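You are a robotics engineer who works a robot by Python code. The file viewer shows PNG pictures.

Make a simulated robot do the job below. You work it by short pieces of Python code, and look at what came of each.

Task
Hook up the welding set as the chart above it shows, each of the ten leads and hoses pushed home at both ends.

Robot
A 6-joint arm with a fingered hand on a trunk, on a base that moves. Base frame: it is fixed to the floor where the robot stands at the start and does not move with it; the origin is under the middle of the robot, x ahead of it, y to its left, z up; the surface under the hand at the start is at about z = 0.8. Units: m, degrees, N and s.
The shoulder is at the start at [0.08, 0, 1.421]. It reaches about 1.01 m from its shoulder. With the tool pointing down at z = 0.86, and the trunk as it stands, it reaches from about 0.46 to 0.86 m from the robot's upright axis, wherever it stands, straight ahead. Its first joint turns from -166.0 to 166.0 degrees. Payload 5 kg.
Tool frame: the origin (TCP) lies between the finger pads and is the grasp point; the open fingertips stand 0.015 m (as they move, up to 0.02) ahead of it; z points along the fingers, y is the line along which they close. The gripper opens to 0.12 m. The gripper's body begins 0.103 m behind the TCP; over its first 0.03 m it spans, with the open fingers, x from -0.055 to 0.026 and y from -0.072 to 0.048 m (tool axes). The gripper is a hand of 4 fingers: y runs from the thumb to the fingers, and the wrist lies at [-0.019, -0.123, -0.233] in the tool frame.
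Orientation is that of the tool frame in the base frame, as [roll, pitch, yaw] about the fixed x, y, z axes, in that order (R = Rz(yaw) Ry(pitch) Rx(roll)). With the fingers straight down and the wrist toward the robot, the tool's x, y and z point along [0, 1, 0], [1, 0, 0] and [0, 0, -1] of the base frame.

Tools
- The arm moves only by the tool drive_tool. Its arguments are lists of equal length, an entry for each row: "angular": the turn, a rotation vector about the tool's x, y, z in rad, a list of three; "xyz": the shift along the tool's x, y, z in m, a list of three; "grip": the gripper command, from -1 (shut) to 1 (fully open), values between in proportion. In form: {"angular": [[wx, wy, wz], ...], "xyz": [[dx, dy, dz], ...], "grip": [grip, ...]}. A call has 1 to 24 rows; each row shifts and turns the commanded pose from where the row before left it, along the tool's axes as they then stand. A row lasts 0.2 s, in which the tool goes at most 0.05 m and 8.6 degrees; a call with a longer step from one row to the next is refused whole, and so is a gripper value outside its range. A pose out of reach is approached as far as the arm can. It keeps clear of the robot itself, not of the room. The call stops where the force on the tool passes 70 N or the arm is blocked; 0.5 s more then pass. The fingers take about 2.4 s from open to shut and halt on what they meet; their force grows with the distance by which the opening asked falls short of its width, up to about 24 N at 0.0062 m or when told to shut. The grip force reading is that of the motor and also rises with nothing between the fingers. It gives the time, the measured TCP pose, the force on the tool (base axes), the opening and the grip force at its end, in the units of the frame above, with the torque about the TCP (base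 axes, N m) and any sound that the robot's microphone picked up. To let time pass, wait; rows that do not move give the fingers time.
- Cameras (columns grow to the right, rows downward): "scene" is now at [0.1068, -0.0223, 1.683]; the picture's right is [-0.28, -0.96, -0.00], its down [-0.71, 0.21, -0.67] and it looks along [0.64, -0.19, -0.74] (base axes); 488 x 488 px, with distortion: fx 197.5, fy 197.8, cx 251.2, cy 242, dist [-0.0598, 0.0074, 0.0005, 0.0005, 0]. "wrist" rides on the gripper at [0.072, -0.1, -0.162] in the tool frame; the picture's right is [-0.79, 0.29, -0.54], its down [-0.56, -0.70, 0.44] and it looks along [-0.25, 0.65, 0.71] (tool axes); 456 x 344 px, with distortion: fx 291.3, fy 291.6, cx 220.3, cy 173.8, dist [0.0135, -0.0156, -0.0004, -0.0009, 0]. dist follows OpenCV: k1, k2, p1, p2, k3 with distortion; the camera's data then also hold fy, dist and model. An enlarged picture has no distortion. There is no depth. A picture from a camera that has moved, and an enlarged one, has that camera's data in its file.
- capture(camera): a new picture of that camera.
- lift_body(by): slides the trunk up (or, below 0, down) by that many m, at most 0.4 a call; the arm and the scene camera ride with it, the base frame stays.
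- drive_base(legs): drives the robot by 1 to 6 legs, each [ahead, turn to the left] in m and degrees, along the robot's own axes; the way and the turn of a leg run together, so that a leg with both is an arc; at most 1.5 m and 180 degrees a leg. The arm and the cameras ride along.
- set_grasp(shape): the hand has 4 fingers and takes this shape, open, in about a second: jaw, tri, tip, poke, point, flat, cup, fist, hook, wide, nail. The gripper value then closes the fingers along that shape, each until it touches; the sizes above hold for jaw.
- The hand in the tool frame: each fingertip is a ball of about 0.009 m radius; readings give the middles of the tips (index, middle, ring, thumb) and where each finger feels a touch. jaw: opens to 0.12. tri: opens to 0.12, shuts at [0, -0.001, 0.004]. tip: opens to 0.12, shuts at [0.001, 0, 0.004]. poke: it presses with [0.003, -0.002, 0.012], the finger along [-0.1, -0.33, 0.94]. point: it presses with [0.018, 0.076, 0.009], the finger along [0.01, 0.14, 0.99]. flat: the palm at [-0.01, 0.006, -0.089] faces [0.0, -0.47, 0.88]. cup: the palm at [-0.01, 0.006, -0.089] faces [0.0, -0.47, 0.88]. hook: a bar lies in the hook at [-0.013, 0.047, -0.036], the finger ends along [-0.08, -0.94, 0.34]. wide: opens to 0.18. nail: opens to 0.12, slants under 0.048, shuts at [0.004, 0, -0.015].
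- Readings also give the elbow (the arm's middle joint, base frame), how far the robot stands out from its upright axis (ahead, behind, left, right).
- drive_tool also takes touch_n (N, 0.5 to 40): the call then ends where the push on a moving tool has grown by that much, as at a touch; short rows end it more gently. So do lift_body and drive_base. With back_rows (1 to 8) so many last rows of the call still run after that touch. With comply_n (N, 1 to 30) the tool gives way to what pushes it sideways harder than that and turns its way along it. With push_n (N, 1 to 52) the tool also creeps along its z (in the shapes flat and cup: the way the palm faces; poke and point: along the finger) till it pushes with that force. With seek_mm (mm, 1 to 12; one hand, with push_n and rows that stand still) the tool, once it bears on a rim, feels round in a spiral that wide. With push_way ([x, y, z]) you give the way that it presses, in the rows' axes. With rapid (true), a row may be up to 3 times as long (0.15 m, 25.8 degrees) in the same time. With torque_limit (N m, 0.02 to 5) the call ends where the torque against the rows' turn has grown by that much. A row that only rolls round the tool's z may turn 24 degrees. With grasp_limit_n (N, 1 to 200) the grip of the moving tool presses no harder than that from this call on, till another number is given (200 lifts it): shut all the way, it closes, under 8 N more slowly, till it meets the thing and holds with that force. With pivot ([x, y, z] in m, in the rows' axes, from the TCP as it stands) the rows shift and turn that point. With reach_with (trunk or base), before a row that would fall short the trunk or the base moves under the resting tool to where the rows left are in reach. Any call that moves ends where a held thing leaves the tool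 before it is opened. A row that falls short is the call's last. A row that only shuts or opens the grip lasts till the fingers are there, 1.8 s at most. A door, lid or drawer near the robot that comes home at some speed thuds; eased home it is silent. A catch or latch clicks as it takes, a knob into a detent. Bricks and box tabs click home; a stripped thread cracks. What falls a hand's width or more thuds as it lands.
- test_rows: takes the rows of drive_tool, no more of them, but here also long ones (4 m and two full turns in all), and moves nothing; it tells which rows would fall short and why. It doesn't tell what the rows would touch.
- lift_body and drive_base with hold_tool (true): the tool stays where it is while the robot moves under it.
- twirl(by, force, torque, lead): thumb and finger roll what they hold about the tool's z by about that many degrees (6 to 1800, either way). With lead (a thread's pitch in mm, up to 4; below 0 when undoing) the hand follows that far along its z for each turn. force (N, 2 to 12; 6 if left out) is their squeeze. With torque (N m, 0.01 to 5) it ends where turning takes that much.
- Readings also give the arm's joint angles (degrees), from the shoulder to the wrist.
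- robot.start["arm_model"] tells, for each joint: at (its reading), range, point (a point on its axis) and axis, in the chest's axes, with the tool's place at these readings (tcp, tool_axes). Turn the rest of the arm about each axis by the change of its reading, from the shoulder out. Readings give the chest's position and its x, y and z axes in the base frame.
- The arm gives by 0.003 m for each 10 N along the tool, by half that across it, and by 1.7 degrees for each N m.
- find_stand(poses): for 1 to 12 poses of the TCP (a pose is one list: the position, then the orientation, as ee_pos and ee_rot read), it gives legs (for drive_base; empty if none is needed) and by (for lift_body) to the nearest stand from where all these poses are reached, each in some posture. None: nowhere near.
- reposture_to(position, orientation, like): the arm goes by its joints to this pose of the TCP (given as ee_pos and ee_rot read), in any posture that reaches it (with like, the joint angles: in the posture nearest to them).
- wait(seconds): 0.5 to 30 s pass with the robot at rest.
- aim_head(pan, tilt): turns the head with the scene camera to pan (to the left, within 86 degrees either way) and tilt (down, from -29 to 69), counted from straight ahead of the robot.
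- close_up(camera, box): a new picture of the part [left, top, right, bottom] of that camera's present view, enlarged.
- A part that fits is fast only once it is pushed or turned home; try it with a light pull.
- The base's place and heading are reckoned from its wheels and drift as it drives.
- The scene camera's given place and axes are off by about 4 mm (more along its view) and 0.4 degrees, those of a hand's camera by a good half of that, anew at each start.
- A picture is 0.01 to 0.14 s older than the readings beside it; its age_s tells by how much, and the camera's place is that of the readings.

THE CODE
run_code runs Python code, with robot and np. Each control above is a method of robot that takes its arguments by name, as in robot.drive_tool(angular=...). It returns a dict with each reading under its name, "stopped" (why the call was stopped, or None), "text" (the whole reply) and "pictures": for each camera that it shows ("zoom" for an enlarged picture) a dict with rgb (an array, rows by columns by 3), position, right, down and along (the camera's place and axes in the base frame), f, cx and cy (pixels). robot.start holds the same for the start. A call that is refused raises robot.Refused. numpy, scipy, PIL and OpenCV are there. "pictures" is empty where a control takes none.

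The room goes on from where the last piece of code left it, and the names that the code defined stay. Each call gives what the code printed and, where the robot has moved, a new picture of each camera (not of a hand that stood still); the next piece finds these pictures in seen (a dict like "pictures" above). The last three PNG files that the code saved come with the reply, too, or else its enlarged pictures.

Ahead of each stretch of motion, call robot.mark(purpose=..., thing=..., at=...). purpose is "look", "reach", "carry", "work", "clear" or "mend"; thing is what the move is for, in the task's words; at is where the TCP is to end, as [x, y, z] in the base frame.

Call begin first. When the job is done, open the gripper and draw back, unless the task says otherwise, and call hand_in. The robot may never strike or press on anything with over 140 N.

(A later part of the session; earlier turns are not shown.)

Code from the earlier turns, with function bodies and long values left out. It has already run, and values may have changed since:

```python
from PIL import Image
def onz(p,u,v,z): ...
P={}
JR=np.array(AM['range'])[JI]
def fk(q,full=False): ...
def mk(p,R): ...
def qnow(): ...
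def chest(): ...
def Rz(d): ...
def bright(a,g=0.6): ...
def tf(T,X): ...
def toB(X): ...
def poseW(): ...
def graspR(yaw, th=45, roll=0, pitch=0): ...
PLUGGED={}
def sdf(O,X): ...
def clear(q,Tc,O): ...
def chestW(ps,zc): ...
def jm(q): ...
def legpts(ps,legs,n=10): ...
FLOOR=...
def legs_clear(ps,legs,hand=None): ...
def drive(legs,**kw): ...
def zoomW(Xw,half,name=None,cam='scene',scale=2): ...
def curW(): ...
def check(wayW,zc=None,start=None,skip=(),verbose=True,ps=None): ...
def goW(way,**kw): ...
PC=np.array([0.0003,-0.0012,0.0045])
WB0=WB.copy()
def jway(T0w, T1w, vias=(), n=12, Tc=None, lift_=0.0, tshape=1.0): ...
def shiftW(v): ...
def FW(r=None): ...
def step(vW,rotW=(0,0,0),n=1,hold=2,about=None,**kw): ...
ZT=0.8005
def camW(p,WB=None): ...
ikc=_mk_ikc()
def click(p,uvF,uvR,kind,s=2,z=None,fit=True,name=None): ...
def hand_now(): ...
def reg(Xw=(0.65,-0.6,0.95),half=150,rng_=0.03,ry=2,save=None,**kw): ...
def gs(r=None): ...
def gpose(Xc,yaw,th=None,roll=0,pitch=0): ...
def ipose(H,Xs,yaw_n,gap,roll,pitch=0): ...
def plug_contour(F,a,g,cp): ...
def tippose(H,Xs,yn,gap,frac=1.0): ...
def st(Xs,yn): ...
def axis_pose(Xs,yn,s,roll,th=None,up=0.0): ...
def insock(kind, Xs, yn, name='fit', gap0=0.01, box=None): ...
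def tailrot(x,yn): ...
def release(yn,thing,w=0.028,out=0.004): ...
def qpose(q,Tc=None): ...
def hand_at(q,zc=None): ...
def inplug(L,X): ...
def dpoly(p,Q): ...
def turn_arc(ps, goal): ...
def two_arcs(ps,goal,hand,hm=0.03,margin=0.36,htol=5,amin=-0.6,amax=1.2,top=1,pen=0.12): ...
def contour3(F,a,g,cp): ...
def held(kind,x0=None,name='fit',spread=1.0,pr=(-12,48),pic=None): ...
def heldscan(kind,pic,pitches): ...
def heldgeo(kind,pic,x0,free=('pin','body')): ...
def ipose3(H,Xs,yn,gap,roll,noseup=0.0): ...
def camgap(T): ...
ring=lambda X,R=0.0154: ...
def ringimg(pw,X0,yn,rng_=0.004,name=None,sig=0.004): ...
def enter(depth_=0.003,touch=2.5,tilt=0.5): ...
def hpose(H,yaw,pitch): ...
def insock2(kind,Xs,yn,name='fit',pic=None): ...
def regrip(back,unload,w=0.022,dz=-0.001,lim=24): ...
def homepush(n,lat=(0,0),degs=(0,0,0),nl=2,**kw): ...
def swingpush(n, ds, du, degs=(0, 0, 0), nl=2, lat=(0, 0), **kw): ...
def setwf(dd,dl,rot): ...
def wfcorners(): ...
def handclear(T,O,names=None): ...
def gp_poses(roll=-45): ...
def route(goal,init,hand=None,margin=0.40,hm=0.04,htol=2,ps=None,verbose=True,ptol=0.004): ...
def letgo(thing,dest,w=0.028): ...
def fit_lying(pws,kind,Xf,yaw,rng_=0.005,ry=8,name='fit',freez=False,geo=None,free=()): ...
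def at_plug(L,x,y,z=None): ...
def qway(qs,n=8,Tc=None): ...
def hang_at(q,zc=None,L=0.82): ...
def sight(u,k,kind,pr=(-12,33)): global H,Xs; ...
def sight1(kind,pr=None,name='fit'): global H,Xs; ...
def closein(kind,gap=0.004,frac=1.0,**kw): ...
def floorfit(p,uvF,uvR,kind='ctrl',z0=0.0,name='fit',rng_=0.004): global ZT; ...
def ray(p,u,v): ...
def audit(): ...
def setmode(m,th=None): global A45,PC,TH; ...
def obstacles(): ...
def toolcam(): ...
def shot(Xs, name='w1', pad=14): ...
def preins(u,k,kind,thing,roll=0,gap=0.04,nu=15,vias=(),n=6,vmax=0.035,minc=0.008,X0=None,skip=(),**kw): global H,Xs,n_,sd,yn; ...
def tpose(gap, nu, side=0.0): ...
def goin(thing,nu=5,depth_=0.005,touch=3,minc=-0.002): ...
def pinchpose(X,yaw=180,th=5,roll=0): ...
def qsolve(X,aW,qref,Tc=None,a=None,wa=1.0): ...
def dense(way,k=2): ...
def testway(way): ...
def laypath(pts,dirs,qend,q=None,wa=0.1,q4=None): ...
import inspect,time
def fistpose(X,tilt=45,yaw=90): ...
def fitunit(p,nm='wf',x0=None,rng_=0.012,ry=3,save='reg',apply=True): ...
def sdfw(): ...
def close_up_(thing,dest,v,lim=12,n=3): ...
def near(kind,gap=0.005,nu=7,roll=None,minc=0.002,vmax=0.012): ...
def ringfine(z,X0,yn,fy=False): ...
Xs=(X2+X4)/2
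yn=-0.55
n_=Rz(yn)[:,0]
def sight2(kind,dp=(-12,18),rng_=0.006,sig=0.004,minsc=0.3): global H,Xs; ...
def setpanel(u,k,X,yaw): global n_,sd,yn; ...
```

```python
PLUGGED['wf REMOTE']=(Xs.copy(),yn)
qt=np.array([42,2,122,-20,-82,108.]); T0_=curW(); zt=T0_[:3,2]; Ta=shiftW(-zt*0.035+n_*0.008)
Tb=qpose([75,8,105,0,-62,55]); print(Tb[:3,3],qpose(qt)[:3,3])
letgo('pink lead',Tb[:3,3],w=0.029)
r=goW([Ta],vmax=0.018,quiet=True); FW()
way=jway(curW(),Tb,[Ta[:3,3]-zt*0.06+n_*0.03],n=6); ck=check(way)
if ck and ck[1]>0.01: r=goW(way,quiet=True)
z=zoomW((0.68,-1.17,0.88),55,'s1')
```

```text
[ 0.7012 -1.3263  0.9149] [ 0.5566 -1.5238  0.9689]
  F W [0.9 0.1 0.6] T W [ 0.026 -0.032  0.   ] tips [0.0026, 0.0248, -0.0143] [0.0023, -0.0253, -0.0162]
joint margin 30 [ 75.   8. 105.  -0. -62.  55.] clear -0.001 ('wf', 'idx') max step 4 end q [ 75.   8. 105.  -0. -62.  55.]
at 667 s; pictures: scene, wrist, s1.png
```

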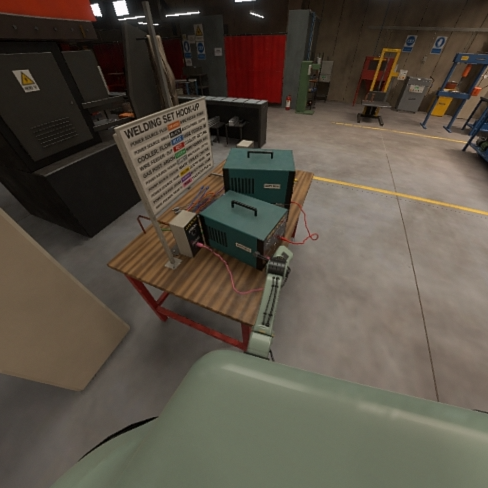

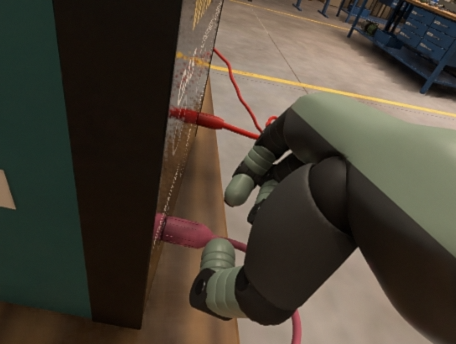

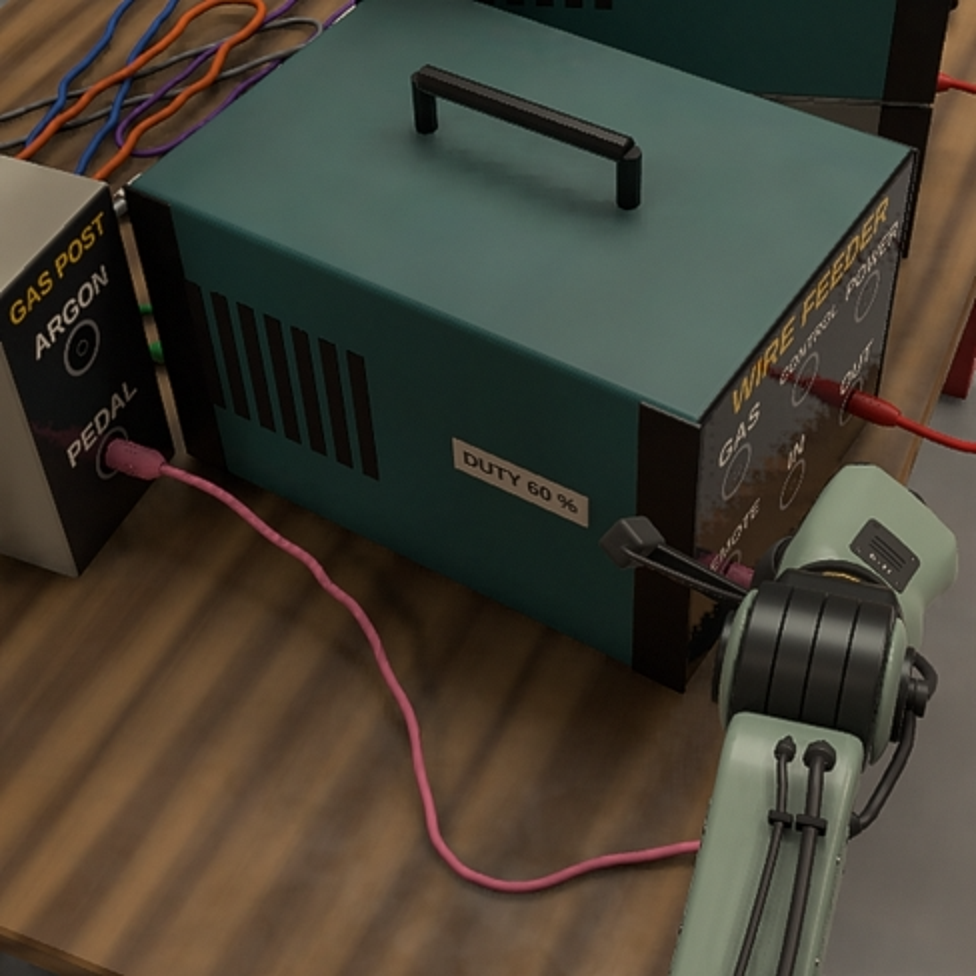

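```python
print(JR); print(FLOOR.keys())
O=obstacles(); setmode('nail',30)
for dpl in (0.2,0.14):
  G=gpose(np.array([dpl,-1.02,0.8115]),-90); Tp=G.copy(); Tp[:3,3]+=[0,0.035,0.04]
  for l in (-0.35,-0.45,-0.55,-0.65):
    for zc in (1.385,1.25):
        ps_=np.array([-0.40,l,-90.]); Tc=chestW(ps_,zc); o=[]
        for T in (Tp,G):
            q=ikc(np.linalg.inv(Tc)@T)
            if q is None: o.append(None); continue
            D=clear(q,Tc,{k:v for k,v in O.items() if k!='table'}); o.append((q.round(0).tolist(),round(jm(q)),round(D[0],3),D[1],D[2]))
        print(dpl,l,zc,o)
```

```text
[[-164.  164.]
 [ -66.  124.]
 [   2.  147.]
 [-164.  164.]
 [-115.  115.]
 [-172.  172.]]
dict_keys(['table', 'pillar', 'rack', 'cab'])
0.2 -0.35 1.385 [None, None]
0.2 -0.35 1.25 [None, None]
0.2 -0.45 1.385 [None, None]
0.2 -0.45 1.25 [None, None]
0.2 -0.55 1.385 [None, None]
0.2 -0.55 1.25 [None, None]
0.2 -0.65 1.385 [None, None]
0.2 -0.65 1.25 [None, None]
0.14 -0.35 1.385 [None, None]
0.14 -0.35 1.25 [None, None]
0.14 -0.45 1.385 [None, None]
0.14 -0.45 1.25 [None, None]
0.14 -0.55 1.385 [None, None]
0.14 -0.55 1.25 [([-71.0, 56.0, 37.0, -40.0, -118.0, 160.0], -3, np.float64(0.075), 'chart', 'wrist'), None]
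0.14 -0.65 1.385 [None, None]
0.14 -0.65 1.25 [([-79.0, 49.0, 50.0, -40.0, -128.0, 162.0], -13, np.float64(0.075), 'chart', 'wrist'), ([-76.0, 51.0, 39.0, -38.0, -120.0, 166.0], -5, np.float64(0.107), 'chart', 'wrist')]
at 667 s; pictures: none, as the robot has not moved
```

```python
On={k:v for k,v in O.items() if k!='table'}
def scanpick(Xc,yaw,ths=(10,20,30),rolls=(0,7),xs=(-0.37,),ls=np.arange(-1.2,-0.2,0.1),hs=(0,-45,-90),zcs=(1.1,1.2,1.3,1.4),top=2):
    for th in ths:
        for roll in rolls:
            R=graspR(yaw,th,roll); G=mk(np.array(Xc)-R@PC,R); Tp=G.copy(); Tp[:3,3]+=-Rz(yaw)[:,0]*0.03+[0,0,0.04]; res=[]
            for x in xs:
                for l in ls:
                    for h in hs:
                        for zc in zcs:
                            Tc=chestW(np.array([x,l,h]),zc); Ci=np.linalg.inv(Tc); qs=[ikc(Ci@T) for T in (Tp,G)]
                            if any(q is None for q in qs): continue
                            res.append((min(jm(q) for q in qs),x,l,h,zc,qs[1]))
            res.sort(key=lambda t:-t[0])
            for m,x,l,h,zc,q in res[:top]: print('th',th,'roll',roll,'m %.0f'%m,(x,round(l,2),h,zc),q.round(0),np.round(clear(q,chestW(np.array([x,l,h]),zc),On)[0],3))
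            if not res: print('th',th,'roll',roll,'none')
scanpick((0.14,-1.02,0.8115),-90,top=1)
scanpick((0.14,-1.02,0.8115),-70,top=1,ths=(20,30))
```

```text
th 10 roll 0 m 0 (-0.37, np.float64(-1.2), -45, 1.4) [ -72.   52.   18.    9. -106. -150.] 0.08
th 10 roll 7 m 3 (-0.37, np.float64(-0.6), 0, 1.4) [  34.   44.   37.  -24. -101.  149.] 0.09
th 20 roll 0 m 2 (-0.37, np.float64(-0.6), 0, 1.4) [ 30.  51.  16. -33. -93. 162.] 0.091
th 20 roll 7 m 5 (-0.37, np.float64(-0.6), 0, 1.4) [ 32.  39.  42. -30. -99. 156.] 0.098
th 30 roll 0 m 6 (-0.37, np.float64(-0.5), 0, 1.3) [ 35.  53.  27. -43. -98. 156.] 0.107
th 30 roll 7 m 8 (-0.37, np.float64(-0.6), 0, 1.4) [ 29.  37.  43. -37. -97. 164.] 0.11
th 20 roll 0 m 15 (-0.37, np.float64(-0.5), -45, 1.4) [-13.  44.  30. -40. -87. 142.] 0.118
th 20 roll 7 m 21 (-0.37, np.float64(-0.5), 0, 1.4) [ 39.  42.  36. -35. -82. 135.] 0.128
th 30 roll 0 m 19 (-0.37, np.float64(-0.5), -45, 1.4) [-15.  38.  38. -46. -85. 148.] 0.14
th 30 roll 7 m 26 (-0.37, np.float64(-0.5), 0, 1.4) [ 37.  37.  44. -41. -79. 142.] 0.147
at 667 s; pictures: none, as the robot has not moved
```

```python
print(list(P.keys()))
z=zoomW((0.2,-0.85,0.81),42,'s1')
import glob,os; print(sorted(glob.glob('*.png'),key=os.path.getmtime)[:60])
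```

```text
['start', 'l1', 'l2', 'l3', 'left', 'back2', 'back2w', 'b1', 'b2', 'b3', 'end', 'e1', 'e2', 'e3', 'front', 'chart', 'ps', 'wf', 'bp', 'fl', 'startw', 'hand', 'base', 'bk', 's1', 'w1', 'w0', 'w2', 's_ps', 's_wf', 's_bp', 'wr', 's2', 'gpw', 'w3', 'sA', 'sB']
['floor.png', 'chart.png', 'ps.png', 'wf.png', 'bp.png', 'fl.png', 'c1.png', 'c2.png', 'c3.png', 'hand.png', 'base.png', 'bk.png', 'rect.png', 'fit0.png', 'fit1.png', 'fit5.png', 'fit15.png', 'fit25.png', 'v_base.png', 'v_hand.png', 'v_fl.png', 'v_l1.png', 'v_l2.png', 'v_l3.png', 'v_b1.png', 'v_b2.png', 'v_b3.png', 's2.png', 'cmp.png', 'gpw.png', 'w3.png', 'w2.png', 's0.png', 'c.png', 'reg.png', 'fit2.png', 'fit.png', 'w1.png', 's1.png']
at 667 s; pictures: s1.png
```

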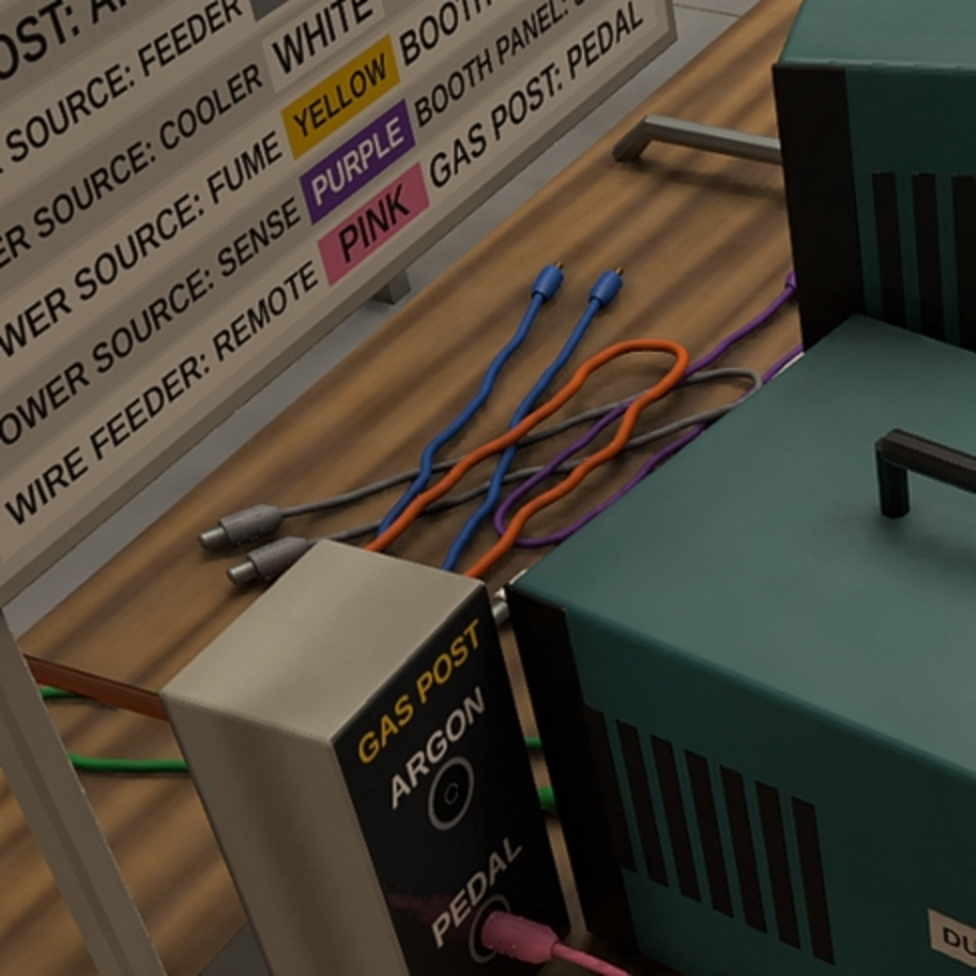

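```python
ims=[Image.fromarray(bright(P[k]['rgb'],0.8)) for k in ('l1','l2','l3','left')]
print([i.size for i in ims]); 
Image.fromarray(np.vstack([np.hstack([np.array(i.resize((488,488))) for i in ims[:2]]),np.hstack([np.array(i.resize((488,488))) for i in ims[2:]])])).save('c.png')
for k in ('l1','l2','l3','left'): print(k,P[k]['position'],P[k]['f'])
print(globals().get('WB0'))
```

```text
[(488, 488), (488, 488), (488, 488), (488, 488)]
l1 [ 0.1068 -0.0223  1.683 ] 1131.6
l2 [ 0.1068 -0.0223  1.683 ] 1184.5
l3 [ 0.1068 -0.0223  1.683 ] 1180.4
left [0.0845 0.0646 1.6914] 197.5
[[ 0.9315 -0.3638  0.     -0.3638]
 [ 0.3638  0.9315  0.     -0.9128]
 [ 0.      0.      1.      0.    ]
 [ 0.      0.      0.      1.    ]]
at 667 s; pictures: c.png
```

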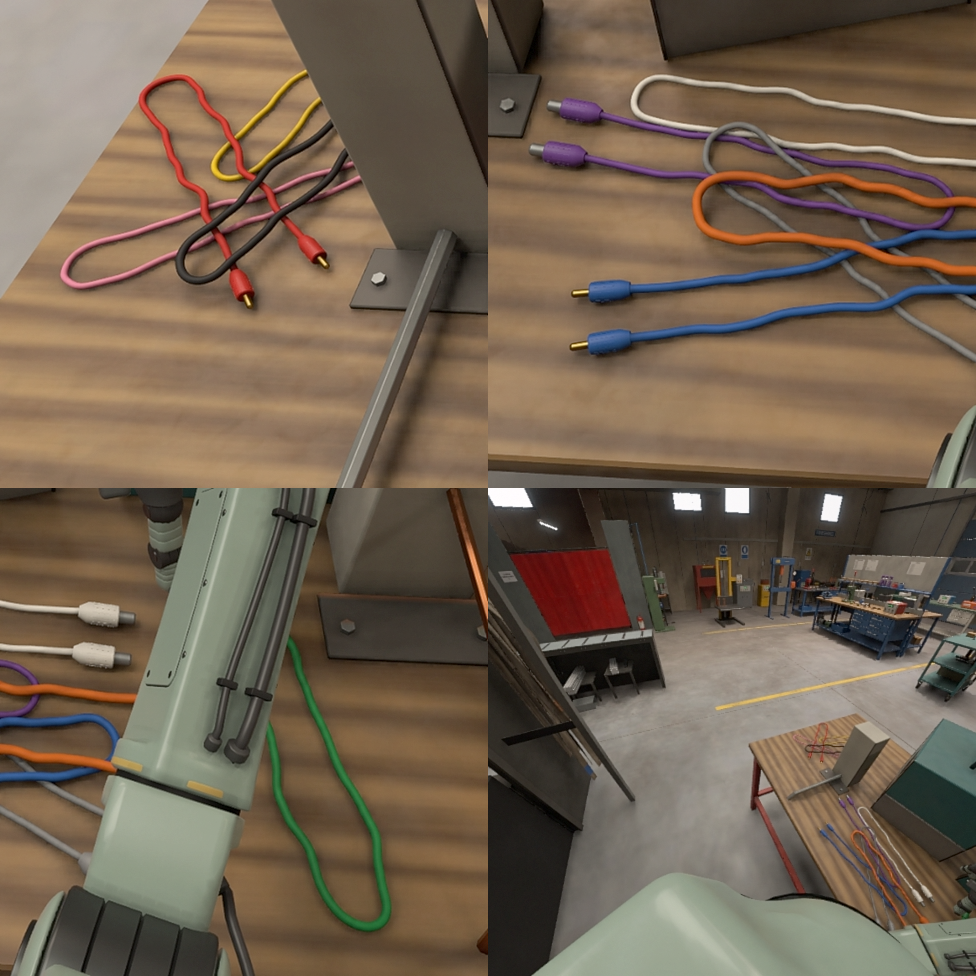

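```python
ks=('back2','b1','b2','b3'); ims=[Image.fromarray(bright(P[k]['rgb'],0.8)) for k in ks]
Image.fromarray(np.vstack([np.hstack([np.array(i.resize((488,488))) for i in ims[:2]]),np.hstack([np.array(i.resize((488,488))) for i in ims[2:]])])).save('c.png')
ks=('start','startw','base','bk'); ims=[Image.fromarray(bright(P[k]['rgb'],0.8)) for k in ks]
Image.fromarray(np.vstack([np.hstack([np.array(i.resize((488,488))) for i in ims[:2]]),np.hstack([np.array(i.resize((488,488))) for i in ims[2:]])])).save('c2.png')
for k in ('back2','b1','b2','b3'): print(k,P[k]['position'],P[k]['f'])
print(FLOOR)
```

```text
back2 [ 0.1048 -0.0132  1.6773] 197.5
b1 [ 0.1048 -0.0132  1.6773] 1039.8
b2 [ 0.1048 -0.0132  1.6773] 546.8
b3 [ 0.3361 -0.0383  1.1426] 607.3
{'table': {'c': array([ 0.45 , -0.745,  0.   ]), 'h': array([0.45 , 0.745, 1.   ]), 'yaw': 0.0}, 'pillar': {'c': array([-0.57, -1.95,  1.  ]), 'h': array([0.43, 0.35, 2.  ]), 'yaw': 0.0}, 'rack': {'c': array([-1.275,  1.   ,  1.   ]), 'h': array([0.325, 0.6  , 2.   ]), 'yaw': 0.0}, 'cab': {'c': array([-1.94, -0.25,  1.  ]), 'h': array([0.56, 1.25, 2.  ]), 'yaw': 0.0}}
at 667 s; pictures: c.png, c2.png
```

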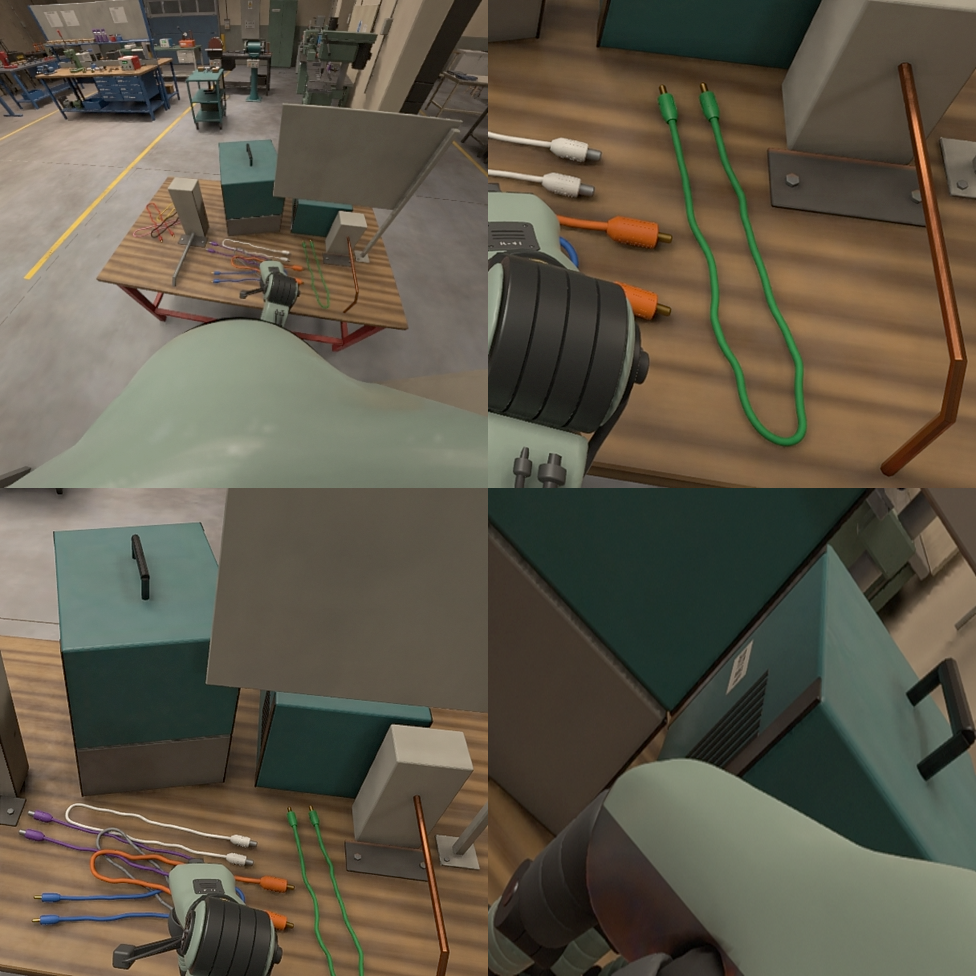

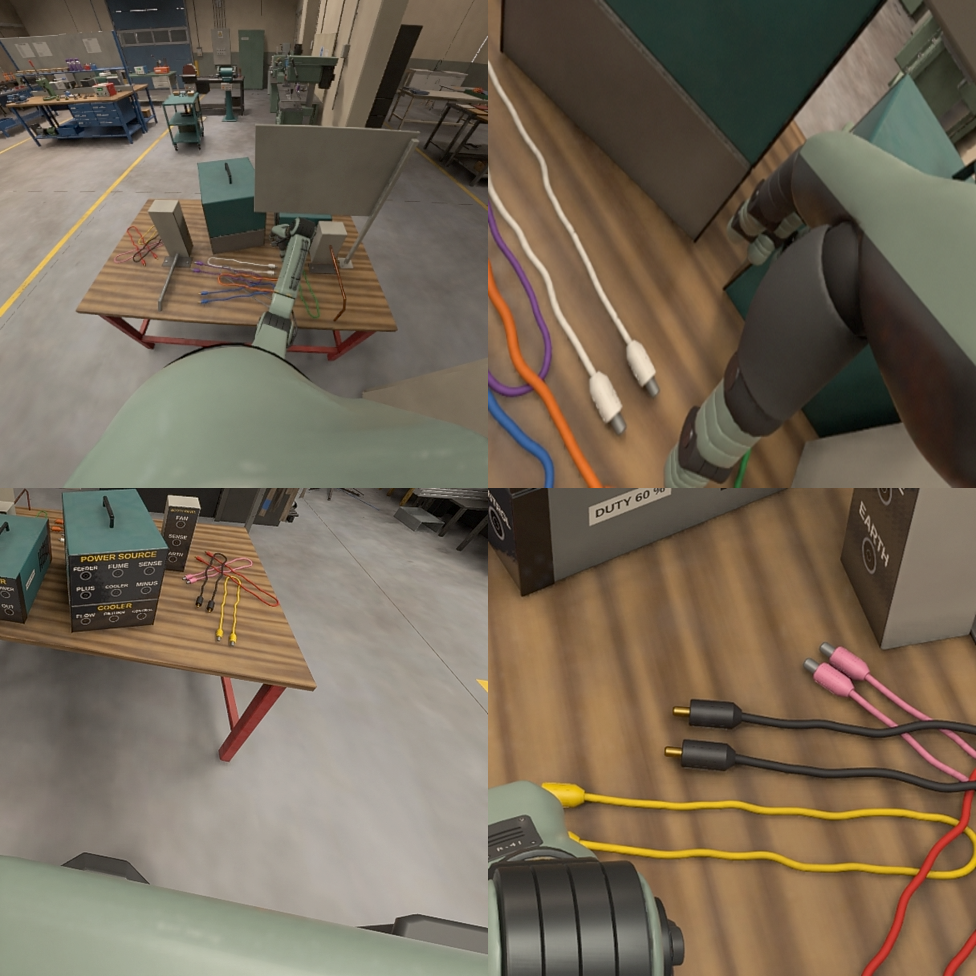

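```python
pw=camW(P['b1'],WB0)
def lie(pw,a,b,r_):
    A,B=[onz(pw,u,v,ZT+r_) for u,v in (a,b)]; d=A-B; return A.round(3),round(float(np.degrees(np.arctan2(d[1],d[0]))),1)
print('orange1',lie(pw,(656-488,236),(610-488,229),0.012),'orange2',lie(pw,(654-488,306),(630-488,301),0.012))
print('white1',lie(pw,(586-488,153),(555-488,147),0.0097),'white2',lie(pw,(579-488,188),(547-488,183),0.0097))
print('green1',lie(pw,(665-488,96),(671-488,120),0.008),'green2',lie(pw,(708-488,94),(714-488,117),0.008))
pw=camW(P['s1']); print('grey1',lie(pw,(226/2,531/2),(275/2,516/2),0.0097),'grey2',lie(pw,(255/2,565/2),(300/2,549/2),0.0097))
scanpick((0.135,-0.975,0.8115),-100,ths=(15,25),rolls=(0,7),xs=(-0.32,),ls=np.arange(-1.25,-0.3,0.05),hs=(0,),zcs=(1.2,1.3,1.35,1.4,1.45,1.5),top=2)
```

```text
orange1 (array([ 0.28 , -1.04 ,  0.812]), -88.9) orange2 (array([ 0.206, -1.041,  0.812]), -92.0)
white1 (array([ 0.366, -0.967,  0.81 ]), -92.3) white2 (array([ 0.322, -0.963,  0.81 ]), -89.4)
green1 (array([ 0.457, -1.043,  0.809]), 13.2) green2 (array([ 0.469, -1.088,  0.809]), 12.3)
grey1 (array([ 0.061, -0.945,  0.81 ]), -127.5) grey2 (array([ 0.1  , -0.967,  0.81 ]), -123.6)
th 15 roll 0 m 5 (-0.32, np.float64(-1.25), 0, 1.45) [ -33.   43.   24.   16. -104. -133.] 0.081
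th 15 roll 0 m 3 (-0.32, np.float64(-1.15), 0, 1.5) [ -24.   35.   32.   10. -105. -141.] 0.081
th 15 roll 7 m 7 (-0.32, np.float64(-1.2), 0, 1.5) [ -31.   33.   37.   10. -102. -134.] 0.088
th 15 roll 7 m 7 (-0.32, np.float64(-0.55), 0, 1.45) [ 37.  40.  34. -25. -96. 161.] 0.088
th 25 roll 0 m 2 (-0.32, np.float64(-1.1), 0, 1.5) [ -23.   40.   18.    2. -101. -139.] 0.091
th 25 roll 0 m -0 (-0.32, np.float64(-0.55), 0, 1.4) [  33.   40.   37.  -34. -104.  165.] 0.091
th 25 roll 7 m 7 (-0.32, np.float64(-0.5), 0, 1.4) [ 38.  41.  37. -33. -97. 163.] 0.094
th 25 roll 7 m 6 (-0.32, np.float64(-0.4), 0, 1.3) [ 44.  55.  26. -35. -96. 156.] 0.094
at 667 s; pictures: none, as the robot has not moved
```

```python
QT=np.array([12,-8,122,-15,-70,120.]); print(qnow().round(0),tf(np.linalg.inv(chest()),(chest()@fk(QT))[:3,3][None]))
way=qway([[90,5,85,0,-45,20],[70,-12,115,-5,-60,60],QT],n=12); ck=check(way); print(np.array([T[:3,3] for T in way]).round(2))
Lg=route((-0.47,-0.62,90),[[-0.55,80],[-1.4,0],[-0.75,90],[-0.85,0],[-0.75,90],[-0.55,0]],hand=hand_at(QT),margin=0.44,ps=poseW())
```

```text
[ 91.  21.  82.  -2. -51.  32.] [[ 0.5769 -0.1403 -0.4655]]
joint margin 13 [ 12.  -8. 122. -15. -70. 120.] clear -0.016 ('plug wf REMOTE', 'idx') max step 3 end q [ 12.  -8. 122. -15. -70. 120.]
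[[ 0.87 -1.21  0.84]
 [ 0.85 -1.24  0.82]
 [ 0.83 -1.28  0.8 ]
 [ 0.8  -1.31  0.79]
 [ 0.77 -1.35  0.79]
 [ 0.73 -1.39  0.8 ]
 [ 0.68 -1.44  0.81]
 [ 0.63 -1.49  0.83]
 [ 0.59 -1.55  0.85]
 [ 0.54 -1.62  0.87]
 [ 0.5  -1.71  0.89]
 [ 0.47 -1.81  0.92]]
[[-0.475, 81.7], [-1.461, 1.6], [-0.762, 84.8], [-0.79, 4.8], [-0.795, 85.6], [-0.581, 2.3]] end [-0.466 -0.618 88.02 ] floor/hand clear [0.408 0.255]
at 667 s; pictures: none, as the robot has not moved
```

```python
QT=np.array([12,-8,108,-15,-75,120.]); Tt=qpose(QT); print(Tt[:3,3])
c0=curW()[:3,3]; way=jway(curW(),Tt,[c0+[0.05,-0.02,0.14],[0.8,-1.5,1.05]],n=12); ck=check(way); print(np.array([T[:3,3] for T in way]).round(2))
fl={k:v for k,v in FLOOR.items()}; print(legs_clear(poseW(),Lg,hand_at(QT)), sdf({'t':FLOOR['table']},np.array([[p[0],p[1],0] for p in legpts(poseW(),Lg,6)])).round(2))
```

```text
[ 0.5174 -1.8073  0.7781]
joint margin -0 [ 66. -10. 135.   8. -92.  66.] clear 0.034 ('plug wf REMOTE', 'idx') max step 5 end q [ 12.  -8. 108. -15. -75. 120.]
[[ 0.88 -1.19  0.91]
 [ 0.88 -1.21  0.93]
 [ 0.88 -1.24  0.96]
 [ 0.86 -1.28  0.97]
 [ 0.84 -1.33  0.98]
 [ 0.82 -1.38  0.98]
 [ 0.79 -1.45  0.97]
 [ 0.75 -1.51  0.95]
 [ 0.7  -1.58  0.93]
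 [ 0.65 -1.66  0.89]
 [ 0.58 -1.73  0.84]
 [ 0.52 -1.81  0.78]]
(np.float64(0.40842217666565933), np.float64(0.24309165954304932)) [[0.43 0.45 0.46 0.46 0.46 0.45 0.45 0.46 0.46 0.46 0.46 0.46 0.44 0.42
  0.41 0.41 0.41 0.42 0.43 0.44 0.45 0.45 0.45 0.45 0.44 0.42 0.41 0.41
  0.42 0.43 0.44 0.45 0.45 0.46 0.46 0.47]]
at 667 s; pictures: none, as the robot has not moved
```

```python
QT=np.array([15,8,120,-15,-80,120.]); Tt=qpose(QT); print(Tt[:3,3])
c0=curW()[:3,3]; way=jway(curW(),Tt,[c0+[0.02,0.0,0.12],[0.6,-1.4,1.0]],n=12); ck=check(way); print(np.array([T[:3,3] for T in way]).round(2)[::2])
Lg=route((-0.47,-0.62,90),Lg,hand=hand_at(QT),margin=0.45,ps=poseW())
if ck and ck[0]>5 and ck[1]>0.015:
    robot.mark(purpose='clear',thing='pink lead',at=toB(Tt[:3,3]).tolist()); r=goW(way,quiet=True); print(r['stopped'])
    z=zoomW((0.68,-1.17,0.88),55,'s1')
```

```text
[ 0.3862 -1.763   1.0205]
joint margin 9 [ 45.   2. 126.  -0. -79.  90.] clear -0.013 ('wf', 'idx') max step 5 end q [ 15.   8. 120. -15. -80. 120.]
[[ 0.87 -1.18  0.9 ]
 [ 0.83 -1.22  0.94]
 [ 0.76 -1.29  0.97]
 [ 0.67 -1.39  0.99]
 [ 0.55 -1.52  1.01]
 [ 0.44 -1.68  1.02]]
[[-0.477, 81.6], [-1.458, 1.7], [-0.765, 84.9], [-0.789, 4.7], [-0.799, 85.2], [-0.575, 2.9]] end [-0.47  -0.614 88.22 ] floor/hand clear [0.408 0.248]
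at 667 s; pictures: none, as the robot has not moved
```

```python
way=jway(curW(),Tt,[c0+[0.07,-0.01,0.12],[0.85,-1.4,1.0],[0.6,-1.5,1.0]],n=12); ck=check(way)
if ck and ck[0]>3 and ck[1]>0.015:
    robot.mark(purpose='clear',thing='pink lead',at=toB(Tt[:3,3]).tolist()); r=goW(way,quiet=True); print(r['stopped'])
    z=zoomW((0.68,-1.17,0.88),55,'s1')
    Lg=[[-0.58,82.9],[-1.42,0],[-0.785,90]]; print(legpts(poseW(),Lg,1),legs_clear(poseW(),Lg,hand_now()))
```

```text
joint margin 2 [ 57.  -4. 133.   7. -79.  79.] clear 0.034 ('plug wf REMOTE', 'idx') max step 4 end q [ 15.   8. 120. -15. -80. 120.]
at 667 s; pictures: none, as the robot has not moved
```

```python
way=jway(curW(),Tt,[c0+[0.07,0.0,0.12],[0.82,-1.33,1.0],[0.52,-1.42,0.98]],n=12); ck=check(way)
if ck and ck[0]>3 and ck[1]>0.015:
    robot.mark(purpose='clear',thing='pink lead',at=toB(Tt[:3,3]).tolist()); r=goW(way,quiet=True); print(r['stopped'])
    z=zoomW((0.68,-1.17,0.88),55,'s1')
    Lg=[[-0.58,82.9],[-1.42,0],[-0.785,90]]; print(legpts(poseW(),Lg,1),legs_clear(poseW(),Lg,hand_now()))
```

```text
joint margin 12 [ 50.   3. 123.   3. -77.  85.] clear 0.016 ('wf', 'idx') max step 4 end q [ 15.   8. 120. -15. -80. 120.]
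None
[[  1.4096  -1.4716 -89.8802]
 [  1.4066  -0.0516 -89.8802]
 [  0.9058   0.4471   0.1198]] (np.float64(0.4247317567701171), np.float64(0.2886764191124592))
at 671 s; pictures: scene, wrist, s1.png
```

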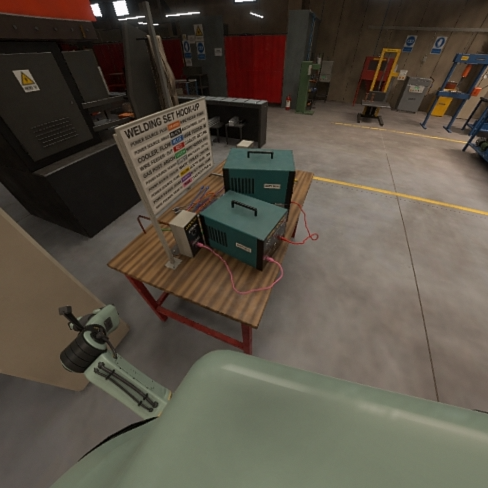

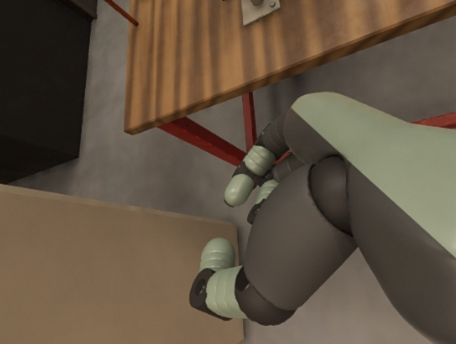

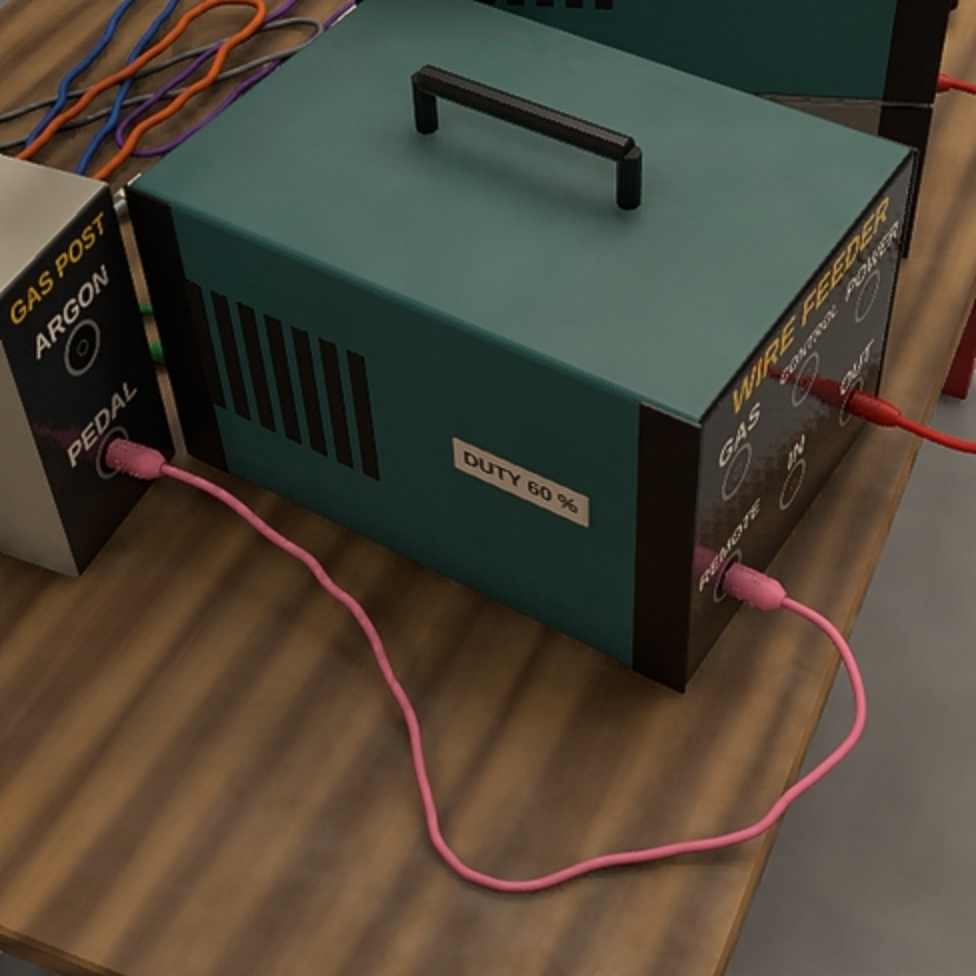

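```python
robot.mark(purpose='reach',thing='orange lead',at=toB(np.array([0.14,-1.0,0.81])).tolist())
Lg=[[-0.58,82.9],[-1.42,0],[-0.785,90],[-0.25,0]]; drive(Lg)
reg((0.65,-0.5,0.9),half=120,rng_=0.07,ry=4,save='reg'); z=zoomW((0.62,-0.25,0.81),55,'s1')
```

```text
stopped: None | time_s: 689.1 | ee_pos: [1.9852, 0.4746, 1.0223] | force: [0.2, -0.7, -1.1] | robot x, y, heading: [1.4728, 0.9239, -25.0]
  W [0.6144 0.4227 0.7198]
register [ 0.0009  0.0174 -0.1401] score 0.623
  at [0.6155 0.4403 0.5797]
at 689 s; pictures: scene, wrist, reg.png, s1.png
```

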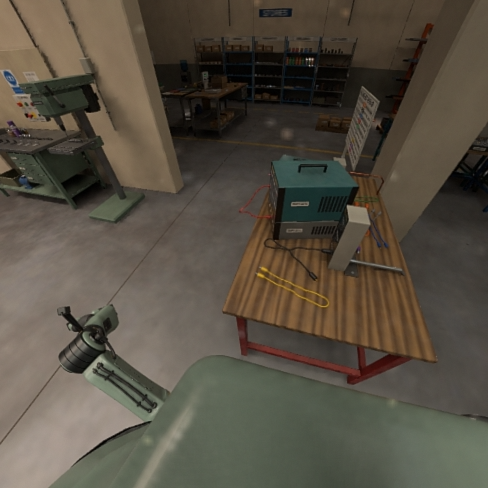

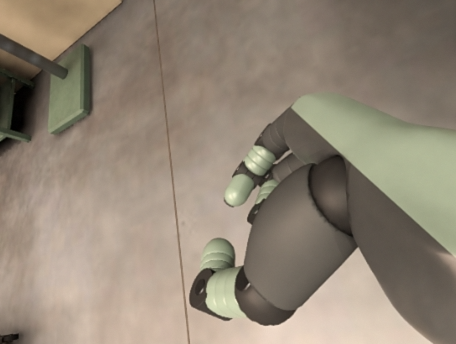

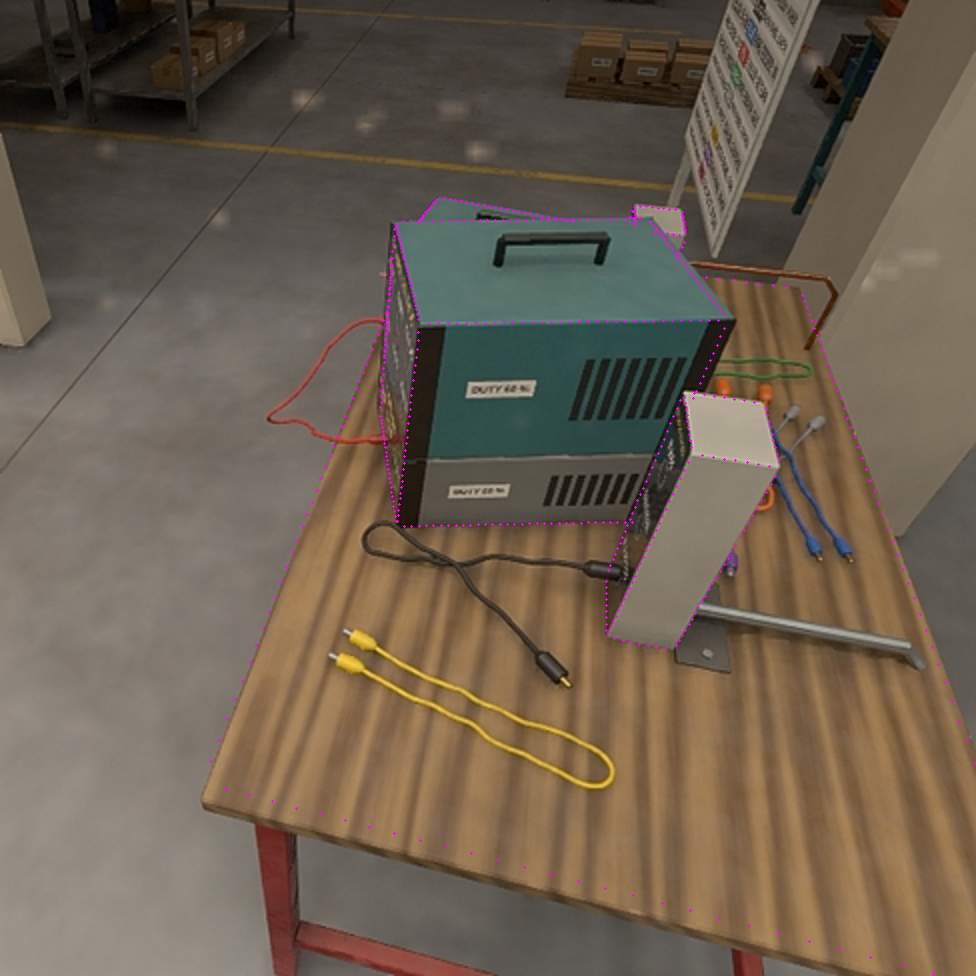

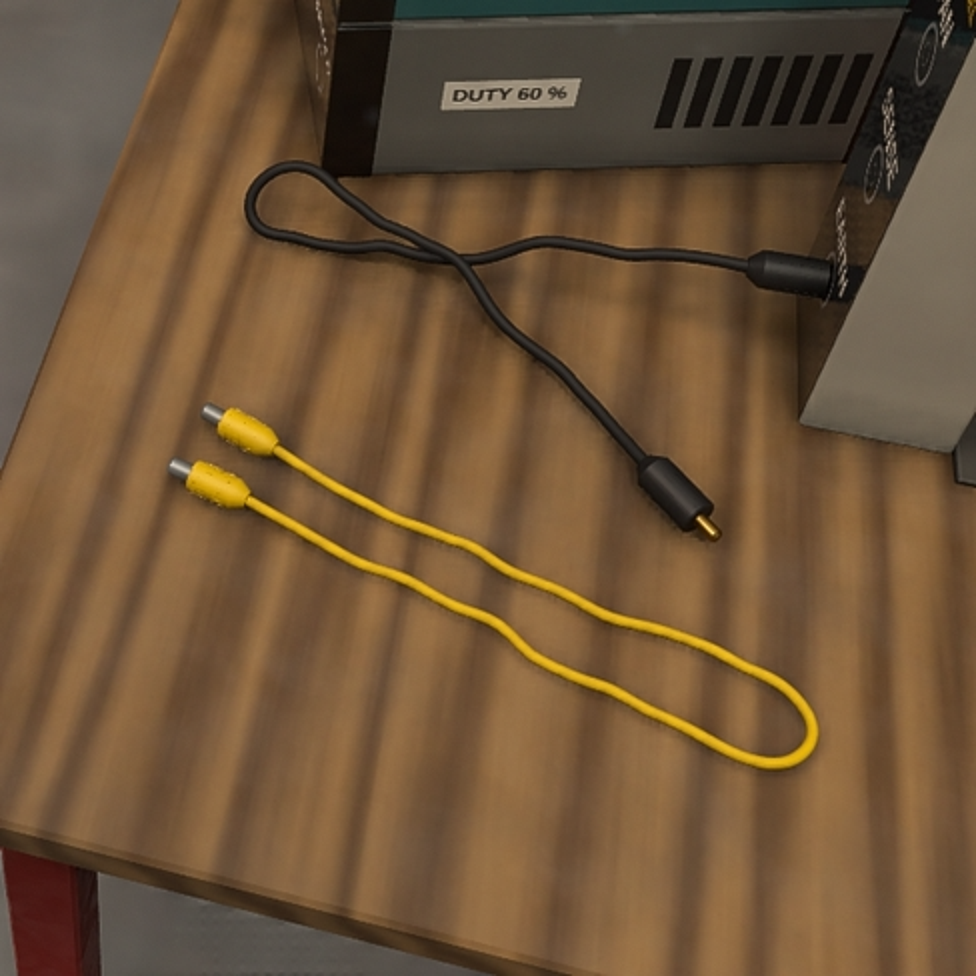

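```python
Lg=route((-0.47,-0.60,90),[[-0.6,0],[-0.76,89],[-0.58,0]],hand=hand_now(),margin=0.44); 
Lg=[[-0.60,-0.5],[-0.762,90],[-0.555,0]]; print(legpts(poseW(),Lg,1),legs_clear(poseW(),Lg,hand_now()))
drive(Lg); reg((0.4,-0.8,0.9),half=120,rng_=0.06,ry=3,save='reg'); z=zoomW((0.2,-0.95,0.81),45,'s1')
```

```text
[[-0.572, -2.4], [-0.733, 87.3], [-0.601, 4.8]] end [-0.474 -0.597 90.28 ] floor/hand clear [0.437 0.277]
[[ 0.0155  0.4368  0.0797]
 [-0.469  -0.049  90.0797]
 [-0.4682 -0.604  90.0797]] (np.float64(0.4342879152703262), np.float64(0.28430073426652486))
stopped: None | time_s: 700.8 | ee_pos: [0.5513, 1.005, 1.0219] | force: [-0.9, -0.6, 0.3] | robot x, y, heading: [0.0817, 0.5088, 62.7]
  W [-0.4601 -0.5348 88.2797]
register [-0.0005 -0.0008  0.0885] score 0.622
  at [-0.4605 -0.5357 88.3682]
at 701 s; pictures: scene, wrist, reg.png, s1.png
```

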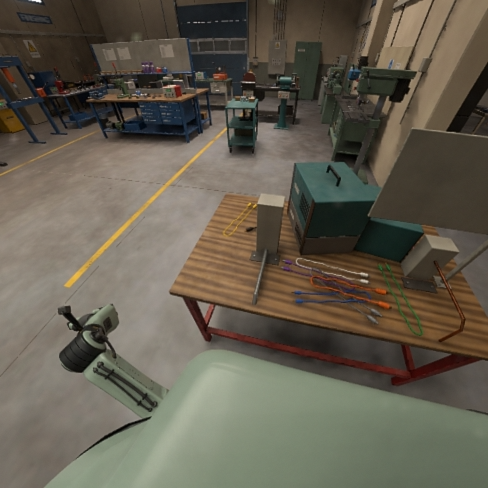

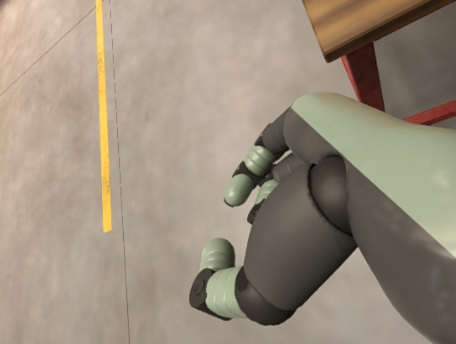

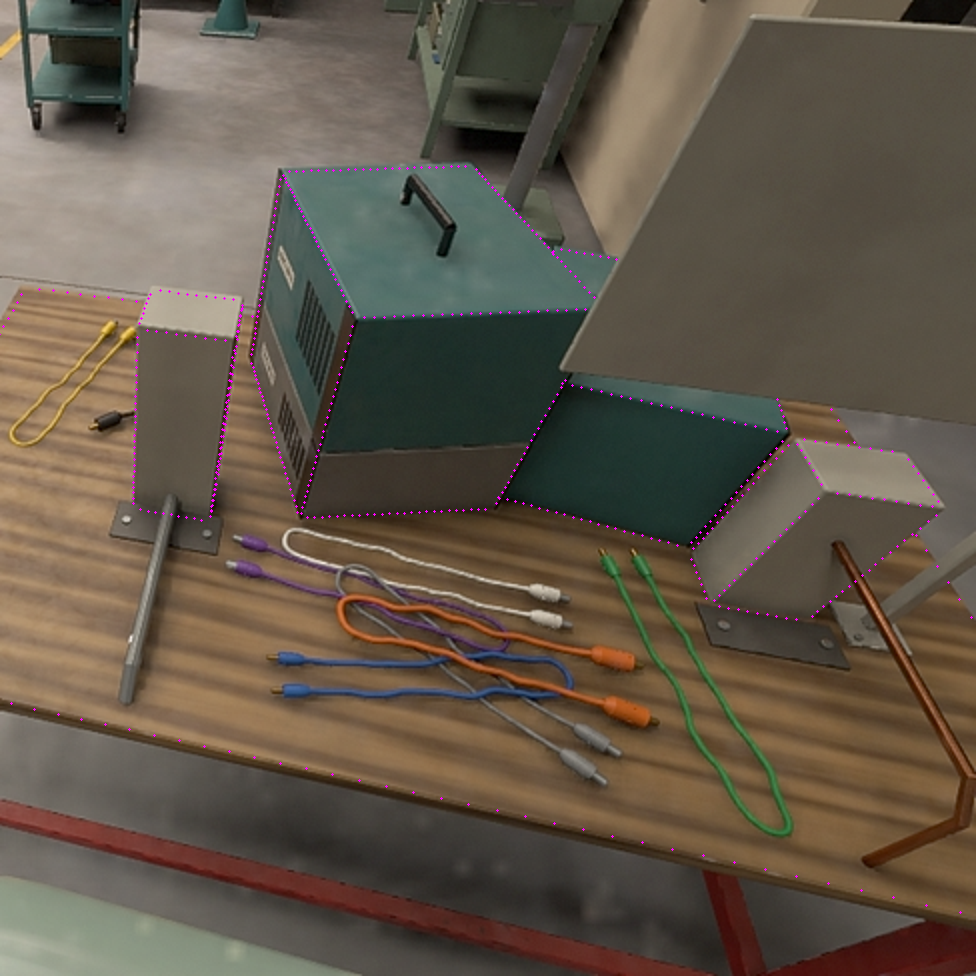

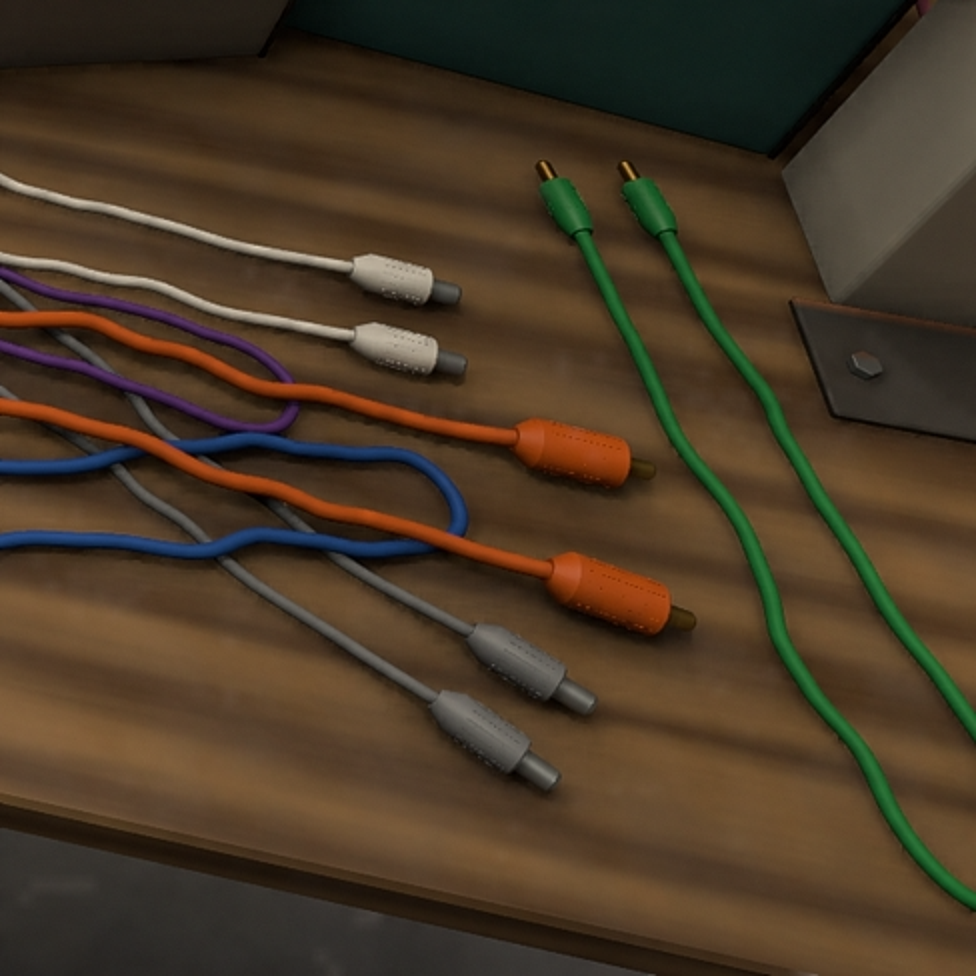

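```python
p=P['s1']; LL={}
for nm,kind,a,b in [('or1','power',(622,463),(540,443)),('or2','power',(660,609),(575,581)),('wh1','ctrl',(426,285),(375,274)),('wh2','ctrl',(431,356),(378,343)),('gy1','ctrl',(555,682),(495,647)),('gy2','ctrl',(518,753),(457,715)),('gr1','hose',(555,188),(572,218)),('gr2','hose',(637,190),(655,220))]:
    print(nm,end=' '); LL[nm]=click(p,a,b,kind)
z=zoomW((0.22,-0.66,0.81),42,'s2')
pw=camW(P['s1']); 
zb=zoomW((0.05,-0.75,0.3),110,'c')
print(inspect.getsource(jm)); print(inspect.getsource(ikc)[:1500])
```

```text
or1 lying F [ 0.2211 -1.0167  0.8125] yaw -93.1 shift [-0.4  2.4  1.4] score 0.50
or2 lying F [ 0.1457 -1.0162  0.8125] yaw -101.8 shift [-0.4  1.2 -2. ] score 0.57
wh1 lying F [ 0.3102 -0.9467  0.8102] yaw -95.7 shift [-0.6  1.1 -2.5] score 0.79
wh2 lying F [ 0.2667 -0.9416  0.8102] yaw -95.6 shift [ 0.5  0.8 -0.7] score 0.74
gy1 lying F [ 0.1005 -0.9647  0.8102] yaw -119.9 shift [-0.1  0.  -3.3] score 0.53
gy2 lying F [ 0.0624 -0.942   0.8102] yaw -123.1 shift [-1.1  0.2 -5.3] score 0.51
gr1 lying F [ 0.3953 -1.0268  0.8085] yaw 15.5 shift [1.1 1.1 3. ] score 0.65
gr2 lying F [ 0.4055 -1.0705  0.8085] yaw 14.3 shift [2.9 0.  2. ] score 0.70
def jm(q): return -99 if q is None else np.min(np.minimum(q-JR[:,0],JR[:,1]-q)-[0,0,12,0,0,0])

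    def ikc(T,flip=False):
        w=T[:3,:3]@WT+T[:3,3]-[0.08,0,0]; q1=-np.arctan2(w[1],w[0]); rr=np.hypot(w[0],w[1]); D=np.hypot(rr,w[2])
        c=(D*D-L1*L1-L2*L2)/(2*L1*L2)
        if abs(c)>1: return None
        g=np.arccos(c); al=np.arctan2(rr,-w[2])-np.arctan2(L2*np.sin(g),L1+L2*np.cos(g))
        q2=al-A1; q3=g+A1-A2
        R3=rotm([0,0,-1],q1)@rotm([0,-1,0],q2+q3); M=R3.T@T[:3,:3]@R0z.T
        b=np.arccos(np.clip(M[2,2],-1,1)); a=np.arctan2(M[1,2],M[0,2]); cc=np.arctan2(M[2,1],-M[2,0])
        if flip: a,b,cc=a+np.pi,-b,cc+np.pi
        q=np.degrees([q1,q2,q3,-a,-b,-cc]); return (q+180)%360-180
at 701 s; pictures: s2.png, c.png
```

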